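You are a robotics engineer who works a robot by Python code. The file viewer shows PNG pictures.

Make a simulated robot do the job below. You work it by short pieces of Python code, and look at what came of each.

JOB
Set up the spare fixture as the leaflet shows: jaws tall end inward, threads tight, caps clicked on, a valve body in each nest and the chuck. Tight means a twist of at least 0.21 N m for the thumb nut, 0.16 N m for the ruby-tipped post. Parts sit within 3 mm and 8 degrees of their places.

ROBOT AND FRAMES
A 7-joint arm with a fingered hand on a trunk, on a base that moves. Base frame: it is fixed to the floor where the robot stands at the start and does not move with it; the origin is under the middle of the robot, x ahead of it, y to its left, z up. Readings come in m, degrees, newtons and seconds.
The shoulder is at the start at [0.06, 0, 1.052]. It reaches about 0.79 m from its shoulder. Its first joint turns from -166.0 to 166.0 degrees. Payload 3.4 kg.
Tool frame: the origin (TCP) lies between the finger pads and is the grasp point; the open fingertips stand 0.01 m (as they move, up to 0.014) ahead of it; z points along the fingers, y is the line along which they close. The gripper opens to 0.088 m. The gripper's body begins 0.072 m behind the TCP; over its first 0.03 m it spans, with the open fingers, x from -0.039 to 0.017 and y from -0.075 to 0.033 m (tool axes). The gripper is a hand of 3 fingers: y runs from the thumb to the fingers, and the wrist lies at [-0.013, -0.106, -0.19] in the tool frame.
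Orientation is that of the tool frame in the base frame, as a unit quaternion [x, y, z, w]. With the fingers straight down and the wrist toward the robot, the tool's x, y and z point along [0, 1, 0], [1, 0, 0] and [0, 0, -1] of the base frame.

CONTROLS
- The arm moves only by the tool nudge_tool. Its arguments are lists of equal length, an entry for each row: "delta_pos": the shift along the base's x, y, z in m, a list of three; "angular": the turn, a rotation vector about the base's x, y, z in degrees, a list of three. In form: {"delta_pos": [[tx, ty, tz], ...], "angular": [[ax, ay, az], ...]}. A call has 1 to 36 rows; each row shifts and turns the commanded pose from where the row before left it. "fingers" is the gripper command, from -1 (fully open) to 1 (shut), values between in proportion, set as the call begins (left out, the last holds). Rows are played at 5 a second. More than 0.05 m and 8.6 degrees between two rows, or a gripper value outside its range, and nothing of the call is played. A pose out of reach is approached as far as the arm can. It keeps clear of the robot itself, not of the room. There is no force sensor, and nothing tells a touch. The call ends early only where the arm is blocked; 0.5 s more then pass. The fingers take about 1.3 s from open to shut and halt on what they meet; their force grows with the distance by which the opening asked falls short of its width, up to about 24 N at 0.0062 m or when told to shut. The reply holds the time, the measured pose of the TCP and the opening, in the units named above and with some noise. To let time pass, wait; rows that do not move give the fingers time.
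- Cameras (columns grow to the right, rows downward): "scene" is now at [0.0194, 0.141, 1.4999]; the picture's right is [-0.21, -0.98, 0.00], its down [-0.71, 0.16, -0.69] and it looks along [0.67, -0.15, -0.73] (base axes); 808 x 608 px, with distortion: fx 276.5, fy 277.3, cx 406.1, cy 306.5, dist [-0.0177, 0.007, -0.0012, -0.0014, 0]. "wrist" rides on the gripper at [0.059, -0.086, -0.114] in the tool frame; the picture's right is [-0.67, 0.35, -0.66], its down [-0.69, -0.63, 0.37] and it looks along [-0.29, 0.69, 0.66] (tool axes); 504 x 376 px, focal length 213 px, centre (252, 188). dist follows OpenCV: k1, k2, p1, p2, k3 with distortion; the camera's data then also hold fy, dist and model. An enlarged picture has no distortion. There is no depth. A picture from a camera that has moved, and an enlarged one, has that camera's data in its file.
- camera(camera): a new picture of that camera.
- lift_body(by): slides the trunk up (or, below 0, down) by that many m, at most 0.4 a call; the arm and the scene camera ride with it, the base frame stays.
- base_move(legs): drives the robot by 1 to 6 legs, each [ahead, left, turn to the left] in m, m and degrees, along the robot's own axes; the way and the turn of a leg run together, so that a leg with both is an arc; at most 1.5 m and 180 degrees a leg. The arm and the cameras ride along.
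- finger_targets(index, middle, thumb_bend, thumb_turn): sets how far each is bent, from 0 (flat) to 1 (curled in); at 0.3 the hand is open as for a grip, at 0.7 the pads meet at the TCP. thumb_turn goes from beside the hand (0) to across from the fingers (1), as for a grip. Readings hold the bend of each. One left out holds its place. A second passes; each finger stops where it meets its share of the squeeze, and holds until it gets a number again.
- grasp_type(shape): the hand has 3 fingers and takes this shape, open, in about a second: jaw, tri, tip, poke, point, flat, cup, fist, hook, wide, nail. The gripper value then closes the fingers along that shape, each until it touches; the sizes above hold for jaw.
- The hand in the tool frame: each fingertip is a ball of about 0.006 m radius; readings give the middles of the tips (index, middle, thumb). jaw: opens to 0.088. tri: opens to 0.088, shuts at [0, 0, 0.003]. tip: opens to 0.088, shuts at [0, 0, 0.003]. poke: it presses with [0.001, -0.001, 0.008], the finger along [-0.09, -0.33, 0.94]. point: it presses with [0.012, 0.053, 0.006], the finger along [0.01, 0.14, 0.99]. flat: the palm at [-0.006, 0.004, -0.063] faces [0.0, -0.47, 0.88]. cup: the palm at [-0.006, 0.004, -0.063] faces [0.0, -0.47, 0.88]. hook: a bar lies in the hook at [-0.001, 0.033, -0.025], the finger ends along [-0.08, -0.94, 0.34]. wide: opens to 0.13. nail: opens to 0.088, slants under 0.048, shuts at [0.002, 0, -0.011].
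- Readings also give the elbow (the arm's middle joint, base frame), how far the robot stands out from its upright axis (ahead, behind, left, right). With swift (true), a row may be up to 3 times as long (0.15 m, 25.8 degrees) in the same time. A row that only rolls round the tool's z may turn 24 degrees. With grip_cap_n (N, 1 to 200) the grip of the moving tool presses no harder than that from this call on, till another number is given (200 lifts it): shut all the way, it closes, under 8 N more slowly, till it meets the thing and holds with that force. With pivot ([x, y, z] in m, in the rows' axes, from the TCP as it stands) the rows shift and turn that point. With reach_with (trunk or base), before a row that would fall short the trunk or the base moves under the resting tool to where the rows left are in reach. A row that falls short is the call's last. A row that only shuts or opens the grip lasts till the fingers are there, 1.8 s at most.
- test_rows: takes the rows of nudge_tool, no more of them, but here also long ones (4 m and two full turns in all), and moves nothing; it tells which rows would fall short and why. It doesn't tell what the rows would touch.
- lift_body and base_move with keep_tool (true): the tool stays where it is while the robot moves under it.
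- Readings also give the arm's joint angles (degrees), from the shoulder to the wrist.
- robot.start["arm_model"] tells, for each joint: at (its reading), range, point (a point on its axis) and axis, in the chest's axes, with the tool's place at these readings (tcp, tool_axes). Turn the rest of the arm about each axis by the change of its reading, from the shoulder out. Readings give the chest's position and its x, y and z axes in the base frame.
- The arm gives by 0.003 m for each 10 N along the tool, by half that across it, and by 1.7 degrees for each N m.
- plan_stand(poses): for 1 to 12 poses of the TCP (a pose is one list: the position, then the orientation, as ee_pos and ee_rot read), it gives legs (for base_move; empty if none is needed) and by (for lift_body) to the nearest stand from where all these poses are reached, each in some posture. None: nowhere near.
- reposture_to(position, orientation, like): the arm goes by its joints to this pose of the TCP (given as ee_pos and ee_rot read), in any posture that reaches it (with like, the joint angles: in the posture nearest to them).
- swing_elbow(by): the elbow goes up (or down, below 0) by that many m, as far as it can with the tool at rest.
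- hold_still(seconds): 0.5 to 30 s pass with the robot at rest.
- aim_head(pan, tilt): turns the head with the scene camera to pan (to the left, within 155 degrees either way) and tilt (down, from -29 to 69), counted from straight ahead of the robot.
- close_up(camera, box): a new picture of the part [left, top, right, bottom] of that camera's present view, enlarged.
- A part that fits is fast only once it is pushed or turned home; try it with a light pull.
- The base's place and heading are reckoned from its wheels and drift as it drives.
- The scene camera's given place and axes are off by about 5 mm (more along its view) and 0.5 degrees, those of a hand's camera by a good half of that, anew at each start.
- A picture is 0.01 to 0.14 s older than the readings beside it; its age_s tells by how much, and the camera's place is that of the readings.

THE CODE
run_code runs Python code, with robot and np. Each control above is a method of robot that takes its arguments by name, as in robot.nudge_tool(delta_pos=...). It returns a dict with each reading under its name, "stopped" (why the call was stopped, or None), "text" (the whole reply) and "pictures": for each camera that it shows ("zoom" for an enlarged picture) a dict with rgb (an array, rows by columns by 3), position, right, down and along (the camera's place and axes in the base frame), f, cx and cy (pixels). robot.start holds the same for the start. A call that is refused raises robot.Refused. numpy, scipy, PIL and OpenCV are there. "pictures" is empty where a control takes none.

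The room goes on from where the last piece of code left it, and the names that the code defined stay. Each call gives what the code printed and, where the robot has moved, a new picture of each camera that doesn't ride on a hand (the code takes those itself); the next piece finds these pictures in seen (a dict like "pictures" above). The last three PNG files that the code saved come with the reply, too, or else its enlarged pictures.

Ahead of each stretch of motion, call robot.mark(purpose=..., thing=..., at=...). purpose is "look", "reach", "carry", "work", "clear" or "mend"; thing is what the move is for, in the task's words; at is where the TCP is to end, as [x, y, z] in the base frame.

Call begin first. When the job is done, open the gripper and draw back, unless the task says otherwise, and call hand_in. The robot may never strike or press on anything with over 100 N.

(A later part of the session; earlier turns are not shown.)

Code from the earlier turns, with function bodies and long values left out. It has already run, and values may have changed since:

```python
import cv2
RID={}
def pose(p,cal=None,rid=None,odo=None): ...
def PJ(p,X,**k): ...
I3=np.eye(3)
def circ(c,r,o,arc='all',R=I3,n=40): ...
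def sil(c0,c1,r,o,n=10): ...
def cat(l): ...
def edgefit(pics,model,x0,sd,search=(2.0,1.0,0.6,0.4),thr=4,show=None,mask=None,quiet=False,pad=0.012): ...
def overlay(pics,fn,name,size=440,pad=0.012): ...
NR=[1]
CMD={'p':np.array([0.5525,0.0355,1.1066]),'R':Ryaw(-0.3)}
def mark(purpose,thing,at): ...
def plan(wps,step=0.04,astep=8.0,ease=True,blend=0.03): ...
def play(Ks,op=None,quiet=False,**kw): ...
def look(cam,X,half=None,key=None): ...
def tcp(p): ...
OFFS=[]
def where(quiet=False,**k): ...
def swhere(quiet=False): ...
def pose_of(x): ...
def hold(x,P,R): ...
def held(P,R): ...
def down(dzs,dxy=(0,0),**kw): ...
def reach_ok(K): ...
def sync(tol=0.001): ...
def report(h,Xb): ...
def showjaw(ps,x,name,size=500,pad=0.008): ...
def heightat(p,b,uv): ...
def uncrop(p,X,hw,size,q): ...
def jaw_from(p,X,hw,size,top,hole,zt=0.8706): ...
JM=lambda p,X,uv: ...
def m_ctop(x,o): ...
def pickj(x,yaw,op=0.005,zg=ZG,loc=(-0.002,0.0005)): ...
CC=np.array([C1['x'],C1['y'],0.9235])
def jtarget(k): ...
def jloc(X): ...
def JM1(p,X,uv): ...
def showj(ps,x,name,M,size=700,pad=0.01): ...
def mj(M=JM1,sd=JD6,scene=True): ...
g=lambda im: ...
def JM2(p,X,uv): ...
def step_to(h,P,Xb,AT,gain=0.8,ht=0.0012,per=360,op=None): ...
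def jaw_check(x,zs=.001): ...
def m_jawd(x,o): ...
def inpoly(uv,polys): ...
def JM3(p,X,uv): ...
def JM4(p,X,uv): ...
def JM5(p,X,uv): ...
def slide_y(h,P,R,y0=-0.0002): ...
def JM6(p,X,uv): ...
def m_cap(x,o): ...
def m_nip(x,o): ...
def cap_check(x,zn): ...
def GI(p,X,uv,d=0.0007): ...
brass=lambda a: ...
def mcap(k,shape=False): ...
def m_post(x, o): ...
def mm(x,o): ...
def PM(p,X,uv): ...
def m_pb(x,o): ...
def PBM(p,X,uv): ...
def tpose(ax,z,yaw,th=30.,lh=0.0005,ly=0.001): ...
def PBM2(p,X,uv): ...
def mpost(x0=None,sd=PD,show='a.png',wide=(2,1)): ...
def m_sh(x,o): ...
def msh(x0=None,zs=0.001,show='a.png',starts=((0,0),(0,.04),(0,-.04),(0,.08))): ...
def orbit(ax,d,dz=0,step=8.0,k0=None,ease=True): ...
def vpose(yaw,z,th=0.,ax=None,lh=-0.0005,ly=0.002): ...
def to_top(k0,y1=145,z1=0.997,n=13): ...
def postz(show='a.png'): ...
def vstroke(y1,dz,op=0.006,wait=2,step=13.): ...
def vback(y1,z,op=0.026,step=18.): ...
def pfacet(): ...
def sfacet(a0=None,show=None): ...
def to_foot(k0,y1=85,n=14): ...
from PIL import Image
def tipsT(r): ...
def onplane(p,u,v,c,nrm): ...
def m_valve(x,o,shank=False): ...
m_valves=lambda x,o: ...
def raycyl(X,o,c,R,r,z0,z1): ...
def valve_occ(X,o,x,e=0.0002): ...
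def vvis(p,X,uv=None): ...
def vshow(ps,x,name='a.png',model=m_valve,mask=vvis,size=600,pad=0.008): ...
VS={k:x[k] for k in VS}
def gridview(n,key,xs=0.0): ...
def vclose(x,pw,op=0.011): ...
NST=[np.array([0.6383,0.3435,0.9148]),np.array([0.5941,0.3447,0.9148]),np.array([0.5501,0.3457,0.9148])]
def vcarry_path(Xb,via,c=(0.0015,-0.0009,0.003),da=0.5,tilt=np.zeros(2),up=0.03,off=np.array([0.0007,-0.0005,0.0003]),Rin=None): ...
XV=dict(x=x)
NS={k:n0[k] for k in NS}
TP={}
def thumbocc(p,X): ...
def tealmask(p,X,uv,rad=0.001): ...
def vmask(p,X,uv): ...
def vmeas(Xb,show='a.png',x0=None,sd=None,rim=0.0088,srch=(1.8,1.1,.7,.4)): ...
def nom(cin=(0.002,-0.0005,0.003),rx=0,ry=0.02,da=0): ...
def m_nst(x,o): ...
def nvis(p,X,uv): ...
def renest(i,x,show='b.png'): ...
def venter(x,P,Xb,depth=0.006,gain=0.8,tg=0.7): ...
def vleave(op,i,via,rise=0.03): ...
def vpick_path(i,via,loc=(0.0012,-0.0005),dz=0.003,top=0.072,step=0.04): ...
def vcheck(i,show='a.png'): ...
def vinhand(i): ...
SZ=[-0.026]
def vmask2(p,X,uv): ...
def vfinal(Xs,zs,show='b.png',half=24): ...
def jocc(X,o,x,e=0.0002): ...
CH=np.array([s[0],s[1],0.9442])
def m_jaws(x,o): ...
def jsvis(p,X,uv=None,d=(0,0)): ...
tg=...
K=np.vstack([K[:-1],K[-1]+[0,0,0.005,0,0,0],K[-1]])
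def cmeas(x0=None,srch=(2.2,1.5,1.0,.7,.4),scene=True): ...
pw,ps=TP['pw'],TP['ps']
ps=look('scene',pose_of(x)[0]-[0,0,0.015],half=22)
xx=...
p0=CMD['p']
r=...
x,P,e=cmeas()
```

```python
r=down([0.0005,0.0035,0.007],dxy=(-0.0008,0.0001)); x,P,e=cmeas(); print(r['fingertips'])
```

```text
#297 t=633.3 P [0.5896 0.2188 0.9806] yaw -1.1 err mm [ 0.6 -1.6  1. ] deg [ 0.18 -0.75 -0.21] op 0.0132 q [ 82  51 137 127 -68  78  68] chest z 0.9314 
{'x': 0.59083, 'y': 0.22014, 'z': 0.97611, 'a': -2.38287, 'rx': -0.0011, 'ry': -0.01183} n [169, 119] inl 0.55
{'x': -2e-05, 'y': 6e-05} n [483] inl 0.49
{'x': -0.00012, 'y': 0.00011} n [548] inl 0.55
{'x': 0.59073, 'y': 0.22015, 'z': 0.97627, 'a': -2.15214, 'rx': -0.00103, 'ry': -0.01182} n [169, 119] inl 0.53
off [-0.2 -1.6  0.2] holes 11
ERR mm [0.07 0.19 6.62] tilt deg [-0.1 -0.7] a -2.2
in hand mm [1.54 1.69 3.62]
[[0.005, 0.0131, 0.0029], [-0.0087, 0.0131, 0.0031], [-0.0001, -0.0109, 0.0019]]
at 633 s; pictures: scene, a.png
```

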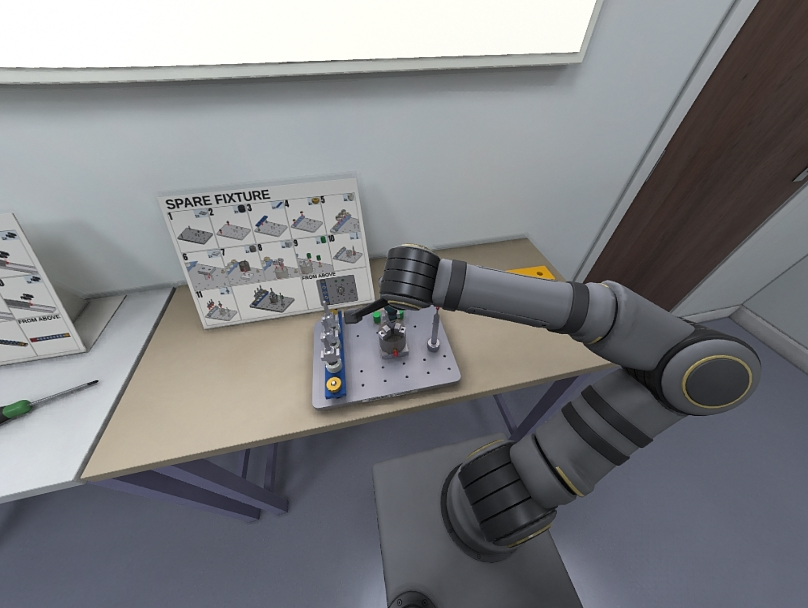

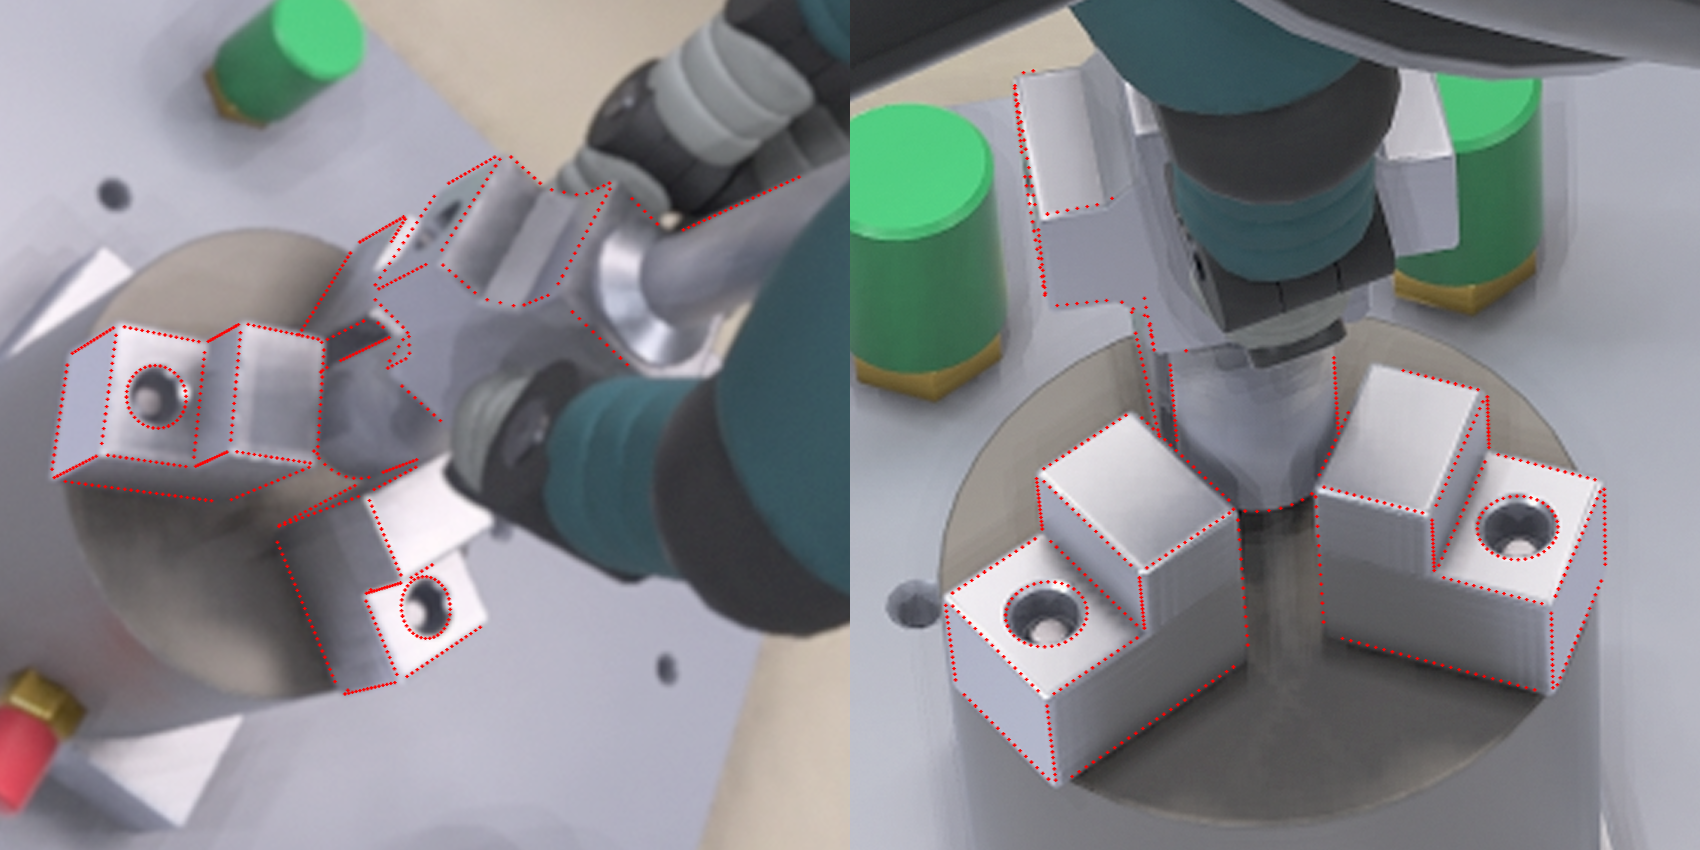

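```python
r=down([0.006,0.011,0.014,0.0153],dxy=(0.0002,0.0)); x,P,e=cmeas(); print(r['fingertips'])
```

```text
#298 t=634.4 P [0.5888 0.2194 0.9653] yaw -1.0 err mm [-0.4 -0.9  1. ] deg [ 0.31 -0.57 -0.05] op 0.0132 q [ 83  52 136 130 -70  76  70] chest z 0.9314 
{'x': 0.59076, 'y': 0.21956, 'z': 0.96111, 'a': -3.55239, 'rx': -0.01584, 'ry': -0.02801} n [162, 99] inl 0.56
{'x': 1e-05, 'y': 7e-05} n [324] inl 0.42
{'x': -7e-05, 'y': 7e-05} n [478] inl 0.60
{'x': 0.59067, 'y': 0.21956, 'z': 0.96113, 'a': -3.64222, 'rx': -0.01734, 'ry': -0.03154} n [162, 97] inl 0.57
off [-0.4 -2.1  0.8] holes 10
ERR mm [-0.63  1.4  21.75] tilt deg [-1.  -1.8] a -3.6
in hand mm [1.41 1.69 3.97]
[[0.005, 0.0131, 0.0029], [-0.0087, 0.0131, 0.0031], [-0.0001, -0.0109, 0.0019]]
at 634 s; pictures: scene, a.png
```

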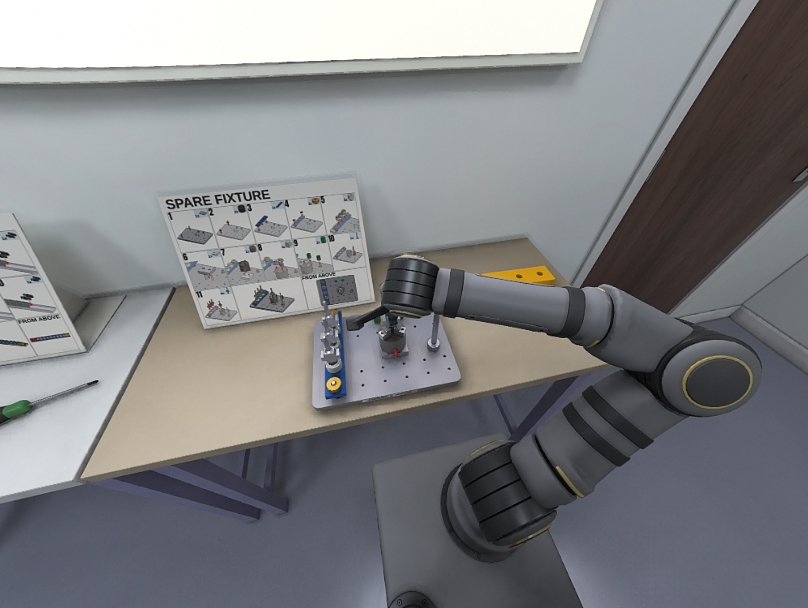

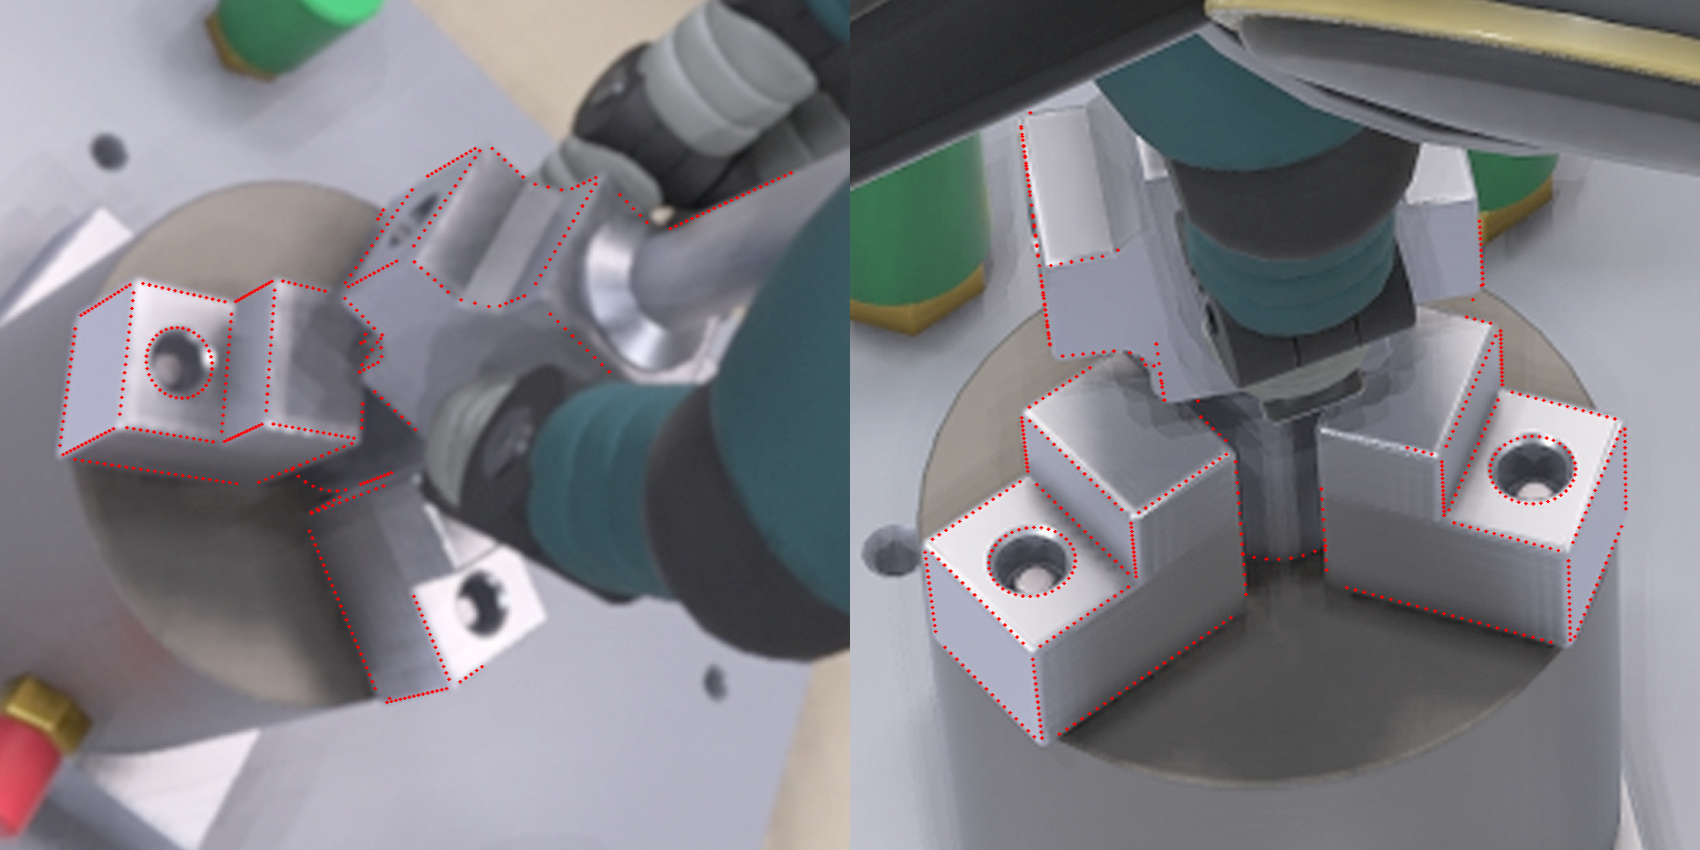

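```python
p0=CMD['p'].copy(); k0=np.r_[p0,CMD['yaw'],CMD['tilt']]
K=plan([(p0+[0,0,0.105],CMD['yaw'],CMD['tilt']),(np.array([0.54,0.06,1.11]),0,np.zeros(2)),(np.array([0.52,-0.03,1.11]),0,np.zeros(2))],step=0.04,blend=0.03)
K=np.vstack([k0,k0,k0+[0,0,0.006,0,0,0],K]); print(np.round(K,3))
if reach_ok(K):
    mark('clear','valve body',K[-1][:3]); r=play(K,op=0.088)
    o_=vfinal(NST+[CH],[0.9362]*3+[0.9622])
    p=look('scene',[0.59,0.235,0.91],half=88); Image.fromarray(cv2.resize(g(p['rgb']),None,fx=1.8,fy=1.8,interpolation=cv2.INTER_CUBIC)).save('a.png')
```

```text
[[ 0.589  0.22   0.964 -0.9   -0.1   -1.7  ]
 [ 0.589  0.22   0.964 -0.9   -0.1   -1.7  ]
 [ 0.589  0.22   0.97  -0.9   -0.1   -1.7  ]
 [ 0.589  0.22   0.982 -0.9   -0.1   -1.7  ]
 [ 0.589  0.22   1.018 -0.9   -0.1   -1.7  ]
 [ 0.589  0.218  1.054 -0.887 -0.099 -1.675]
 [ 0.581  0.193  1.076 -0.745 -0.083 -1.406]
 [ 0.57   0.159  1.085 -0.556 -0.062 -1.051]
 [ 0.56   0.126  1.093 -0.368 -0.041 -0.695]
 [ 0.55   0.092  1.102 -0.18  -0.02  -0.34 ]
 [ 0.54   0.058  1.108 -0.035 -0.004 -0.067]
 [ 0.532  0.023  1.11   0.     0.     0.   ]
 [ 0.524 -0.012  1.11   0.     0.     0.   ]
 [ 0.52  -0.03   1.11   0.     0.     0.   ]]
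would fall short: row 8, 9, 10, 11, 12, 13, 14 (row 8: joint 3 at its end (1 is at the shoulder); short by 0.004 m and 0.0 degrees; another posture of the arm reaches the last pose; with reach_with the robot looks for a place from which the rows are in reach)
fingertips at the last pose, as now bent (base frame): [[0.494, -0.202, 1.107], [0.489, -0.215, 1.107], [0.47, -0.199, 1.108]]
at 634 s; pictures: scene
```

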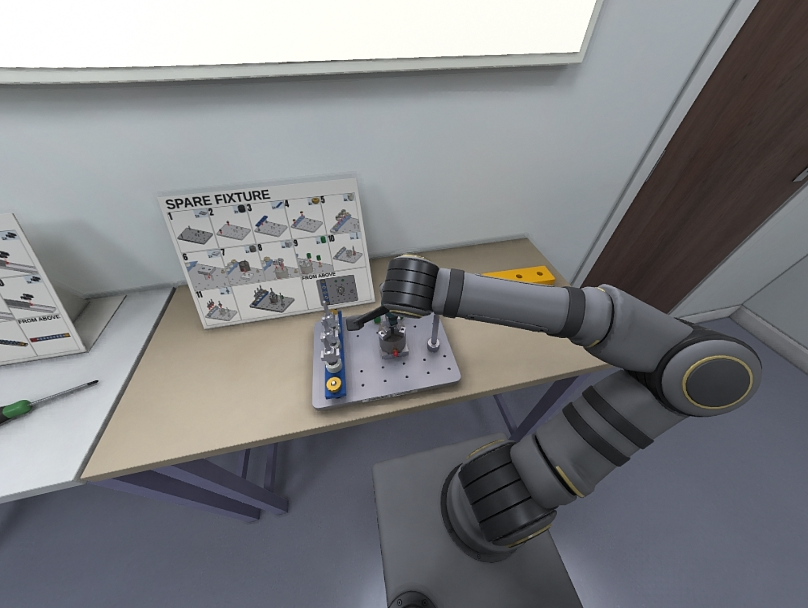

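```python
K=plan([(p0+[0,0,0.095],CMD['yaw'],CMD['tilt']),(np.array([0.615,0.08,1.065]),3,np.zeros(2)),(np.array([0.615,-0.05,1.065]),8,np.zeros(2))],step=0.04,blend=0.025)
K=np.vstack([k0,k0,k0+[0,0,0.006,0,0,0],K]); print(np.round(K,3))
if reach_ok(K):
    mark('clear','valve body',K[-1][:3]); r=play(K,op=0.088)
    o_=vfinal(NST+[CH],[0.9362]*3+[0.9622])
    p=look('scene',[0.59,0.235,0.91],half=88); Image.fromarray(cv2.resize(g(p['rgb']),None,fx=1.8,fy=1.8,interpolation=cv2.INTER_CUBIC)).save('a.png')
```

```text
[[ 0.589  0.22   0.964 -0.9   -0.1   -1.7  ]
 [ 0.589  0.22   0.964 -0.9   -0.1   -1.7  ]
 [ 0.589  0.22   0.97  -0.9   -0.1   -1.7  ]
 [ 0.589  0.22   0.984 -0.9   -0.1   -1.7  ]
 [ 0.589  0.22   1.024 -0.9   -0.1   -1.7  ]
 [ 0.592  0.207  1.058 -0.518 -0.09  -1.534]
 [ 0.599  0.168  1.061  0.562 -0.063 -1.063]
 [ 0.606  0.129  1.063  1.65  -0.035 -0.588]
 [ 0.613  0.089  1.065  2.767 -0.008 -0.143]
 [ 0.615  0.05   1.065  4.169  0.     0.   ]
 [ 0.615  0.01   1.065  5.702  0.     0.   ]
 [ 0.615 -0.03   1.065  7.234  0.     0.   ]
 [ 0.615 -0.05   1.065  8.     0.     0.   ]]
#299 t=639.3 P [ 0.6128 -0.0531  1.0659] yaw 8.2 err mm [-2.2 -3.1  0.9] deg [ 0.27 -0.43  0.22] op 0.0873 q [ 96  69 134  93 -65  92   6] chest z 0.9316 
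{'y': 0.34279, 'z': 0.93615, 'a': -2.71471, 'rx': -0.00247, 'ry': 0.00693} n [278] inl 0.67
{'y': 0.34452, 'z': 0.93714, 'a': -2.74696, 'rx': -0.00135, 'ry': 0.00392} n [281] inl 0.57
{'y': 0.34464, 'z': 0.93821, 'a': -2.8075, 'rx': 0.00081, 'ry': -0.00178} n [297] inl 0.59
{'y': 0.21953, 'z': 0.96141, 'a': -1.64197, 'rx': -0.00141, 'ry': 0.00452} n [303] inl 0.66
at 639 s; pictures: scene, a.png
```

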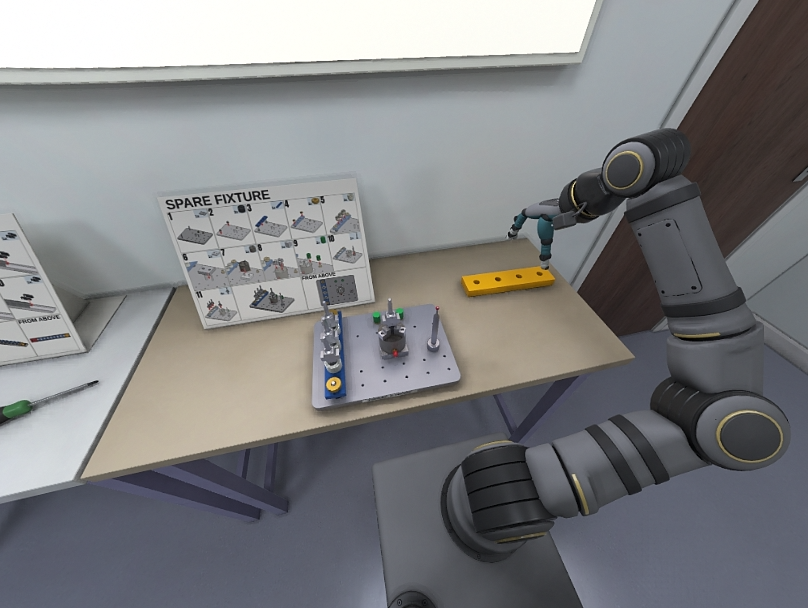

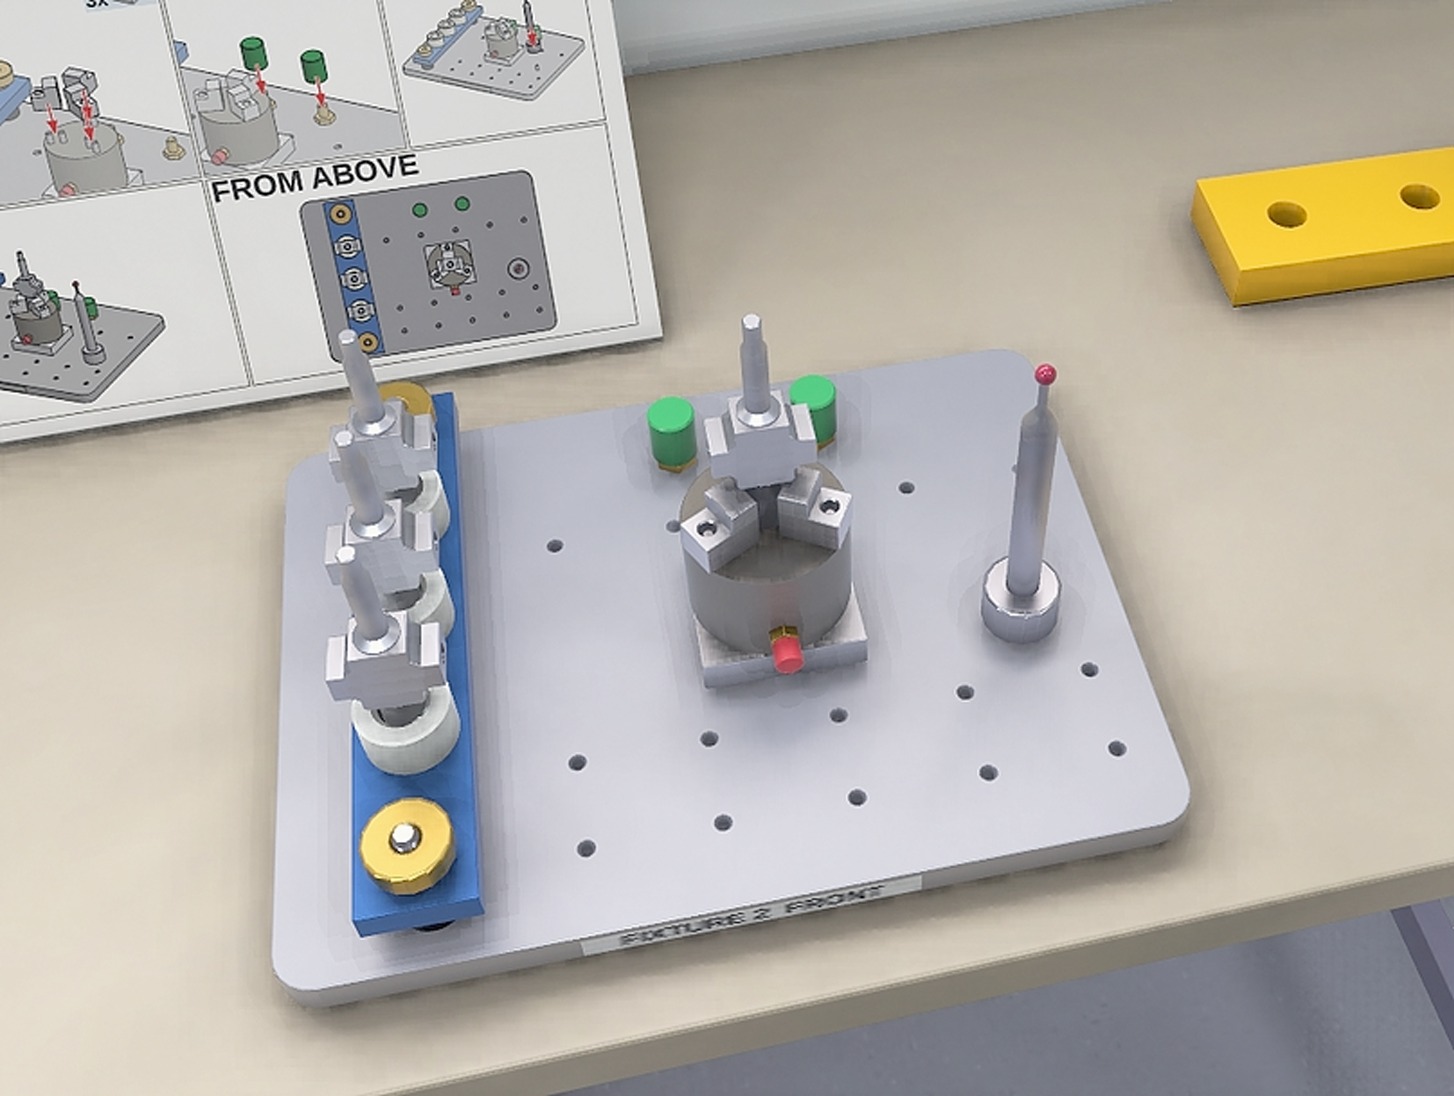

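```python
swhere(); tl=[]
def m_nst2(x,o):
    c=np.array([x['x'],x['y'],x['z']])
    return cat([circ(c,x['rc'],o,'all',I3,60),circ(c,x['ro']-0.0009,o,'front',I3,50),circ(c-[0,0,x['do']],x['ro'],o,'all',I3,80),sil(c-[0,0,0.002],c-[0,0,0.014],x['ro'],o,16)])
for i in range(3):
    ps=look('scene',[*NST[i][:2],0.925],half=18)
    occ=lambda p,X,uv: ~np.any([valve_occ(X,pose(p)[0],dict(q,k1=0.014),-0.0008) for q in o_[:3]],axis=0)
    n=edgefit([ps],m_nst2,dict(NS,x=NST[i][0],y=NST[i][1],z=0.9146),dict(x=.001,y=.001),search=(1.2,.7,.4),thr=2,mask=occ)
    v=edgefit([ps],m_valve,dict(o_[i],z=0.9362,x=o_[i]['x']+(o_[i]['z']-0.9362)*0.73),dict(x=.001,y=.001,a=3),search=(1,.7,.4),thr=2,mask=vvis)
    print('valve minus nest mm (if at 17.1 deep)',np.round([(v['x']-n['x'])*1e3,(v['y']-n['y'])*1e3],2))
    vshow([ps],n,'a.png',model=m_nst2,mask=occ,size=600,pad=0.012); tl.append(np.array(Image.open('a.png')))
Image.fromarray(np.hstack(tl)).save('a.png')
pc=look('scene',[*CC[:2],0.945],half=24); XV['x']=o_[3]
print(edgefit([pc],m_jaws,dict(x=0,y=0),dict(x=.001,y=.001),search=(1.0,.6,.4),thr=2,mask=lambda p,X,uv: jsvis(p,X)&~valve_occ(X,pose(p)[0],dict(o_[3],k1=0.014),-0.0008)))
Image.fromarray(cv2.resize(g(pc['rgb']),None,fx=1.4,fy=1.4,interpolation=cv2.INTER_CUBIC)).save('b.png')
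x=sfacet(show='c.png')
```

```text
s299 holes 12 med 0.04 corr [ 0.36 -0.17  0.32] [ 0.    0.03 -0.  ]
{'x': 0.63789, 'y': 0.34301} n [53] inl 0.89
{'x': 0.63847, 'y': 0.34282, 'a': -2.63108} n [259] inl 0.63
valve minus nest mm (if at 17.1 deep) [ 0.58 -0.19]
{'x': 0.59437, 'y': 0.34418} n [59] inl 0.88
{'x': 0.59521, 'y': 0.34472, 'a': -2.65931} n [258] inl 0.57
valve minus nest mm (if at 17.1 deep) [0.84 0.54]
{'x': 0.55024, 'y': 0.34526} n [129] inl 0.91
{'x': 0.55107, 'y': 0.34503, 'a': -2.85161} n [271] inl 0.63
valve minus nest mm (if at 17.1 deep) [ 0.83 -0.23]
{'x': -0.00017, 'y': 0.0} n [504] inl 0.58
{'x': np.float64(-0.00016736680902702976), 'y': np.float64(2.0505840059690927e-06)}
scene facet 11.7 fit 10.3 z 0.88570
at 639 s; pictures: a.png, b.png, c.png
```

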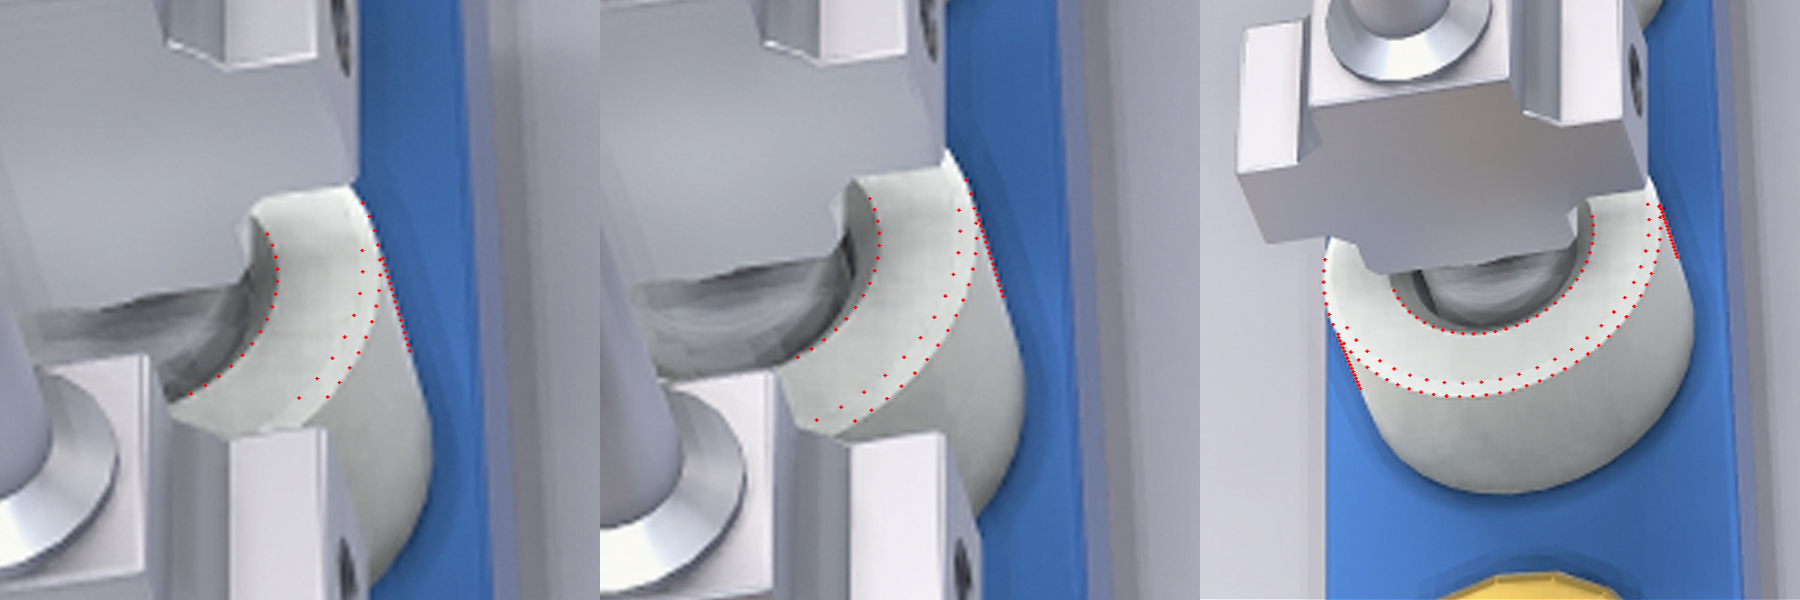

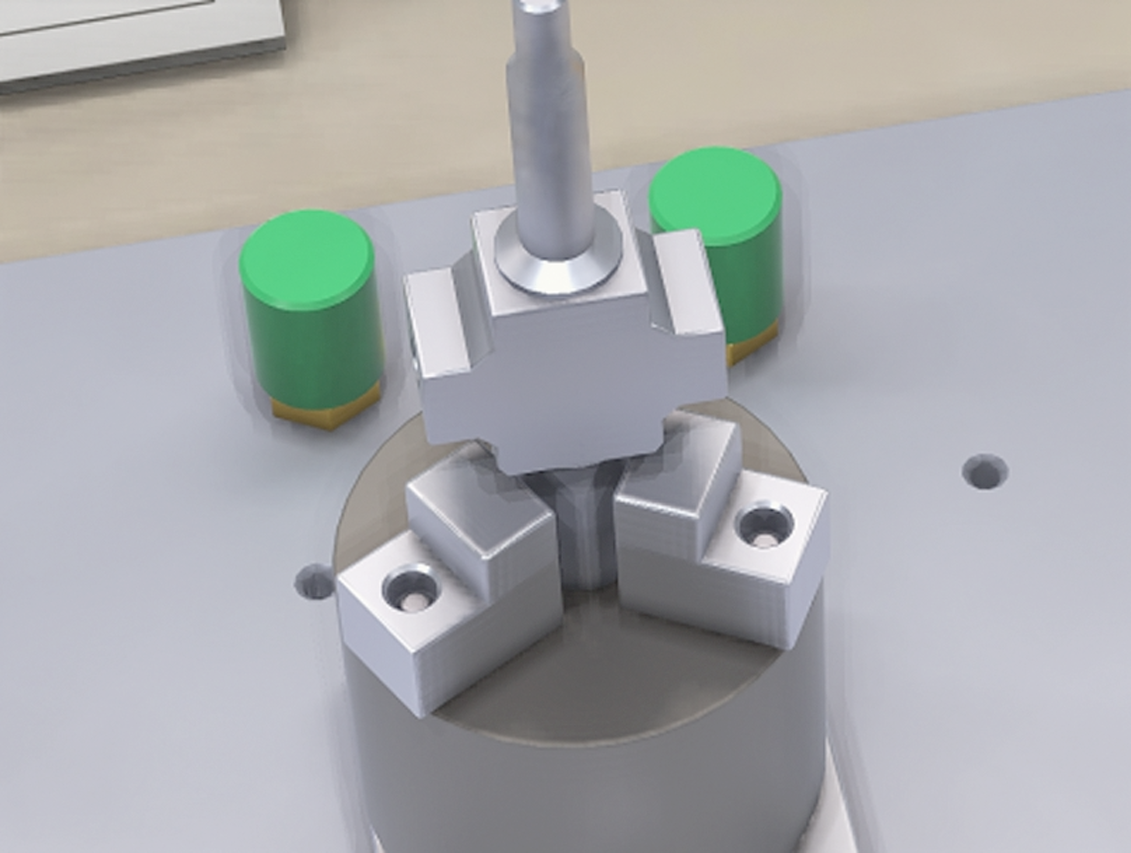

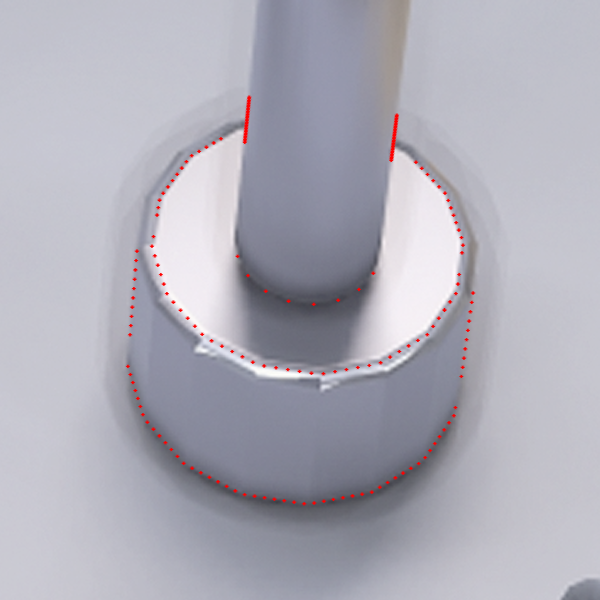

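Request:
hand_in()

```text
Handed in.
```

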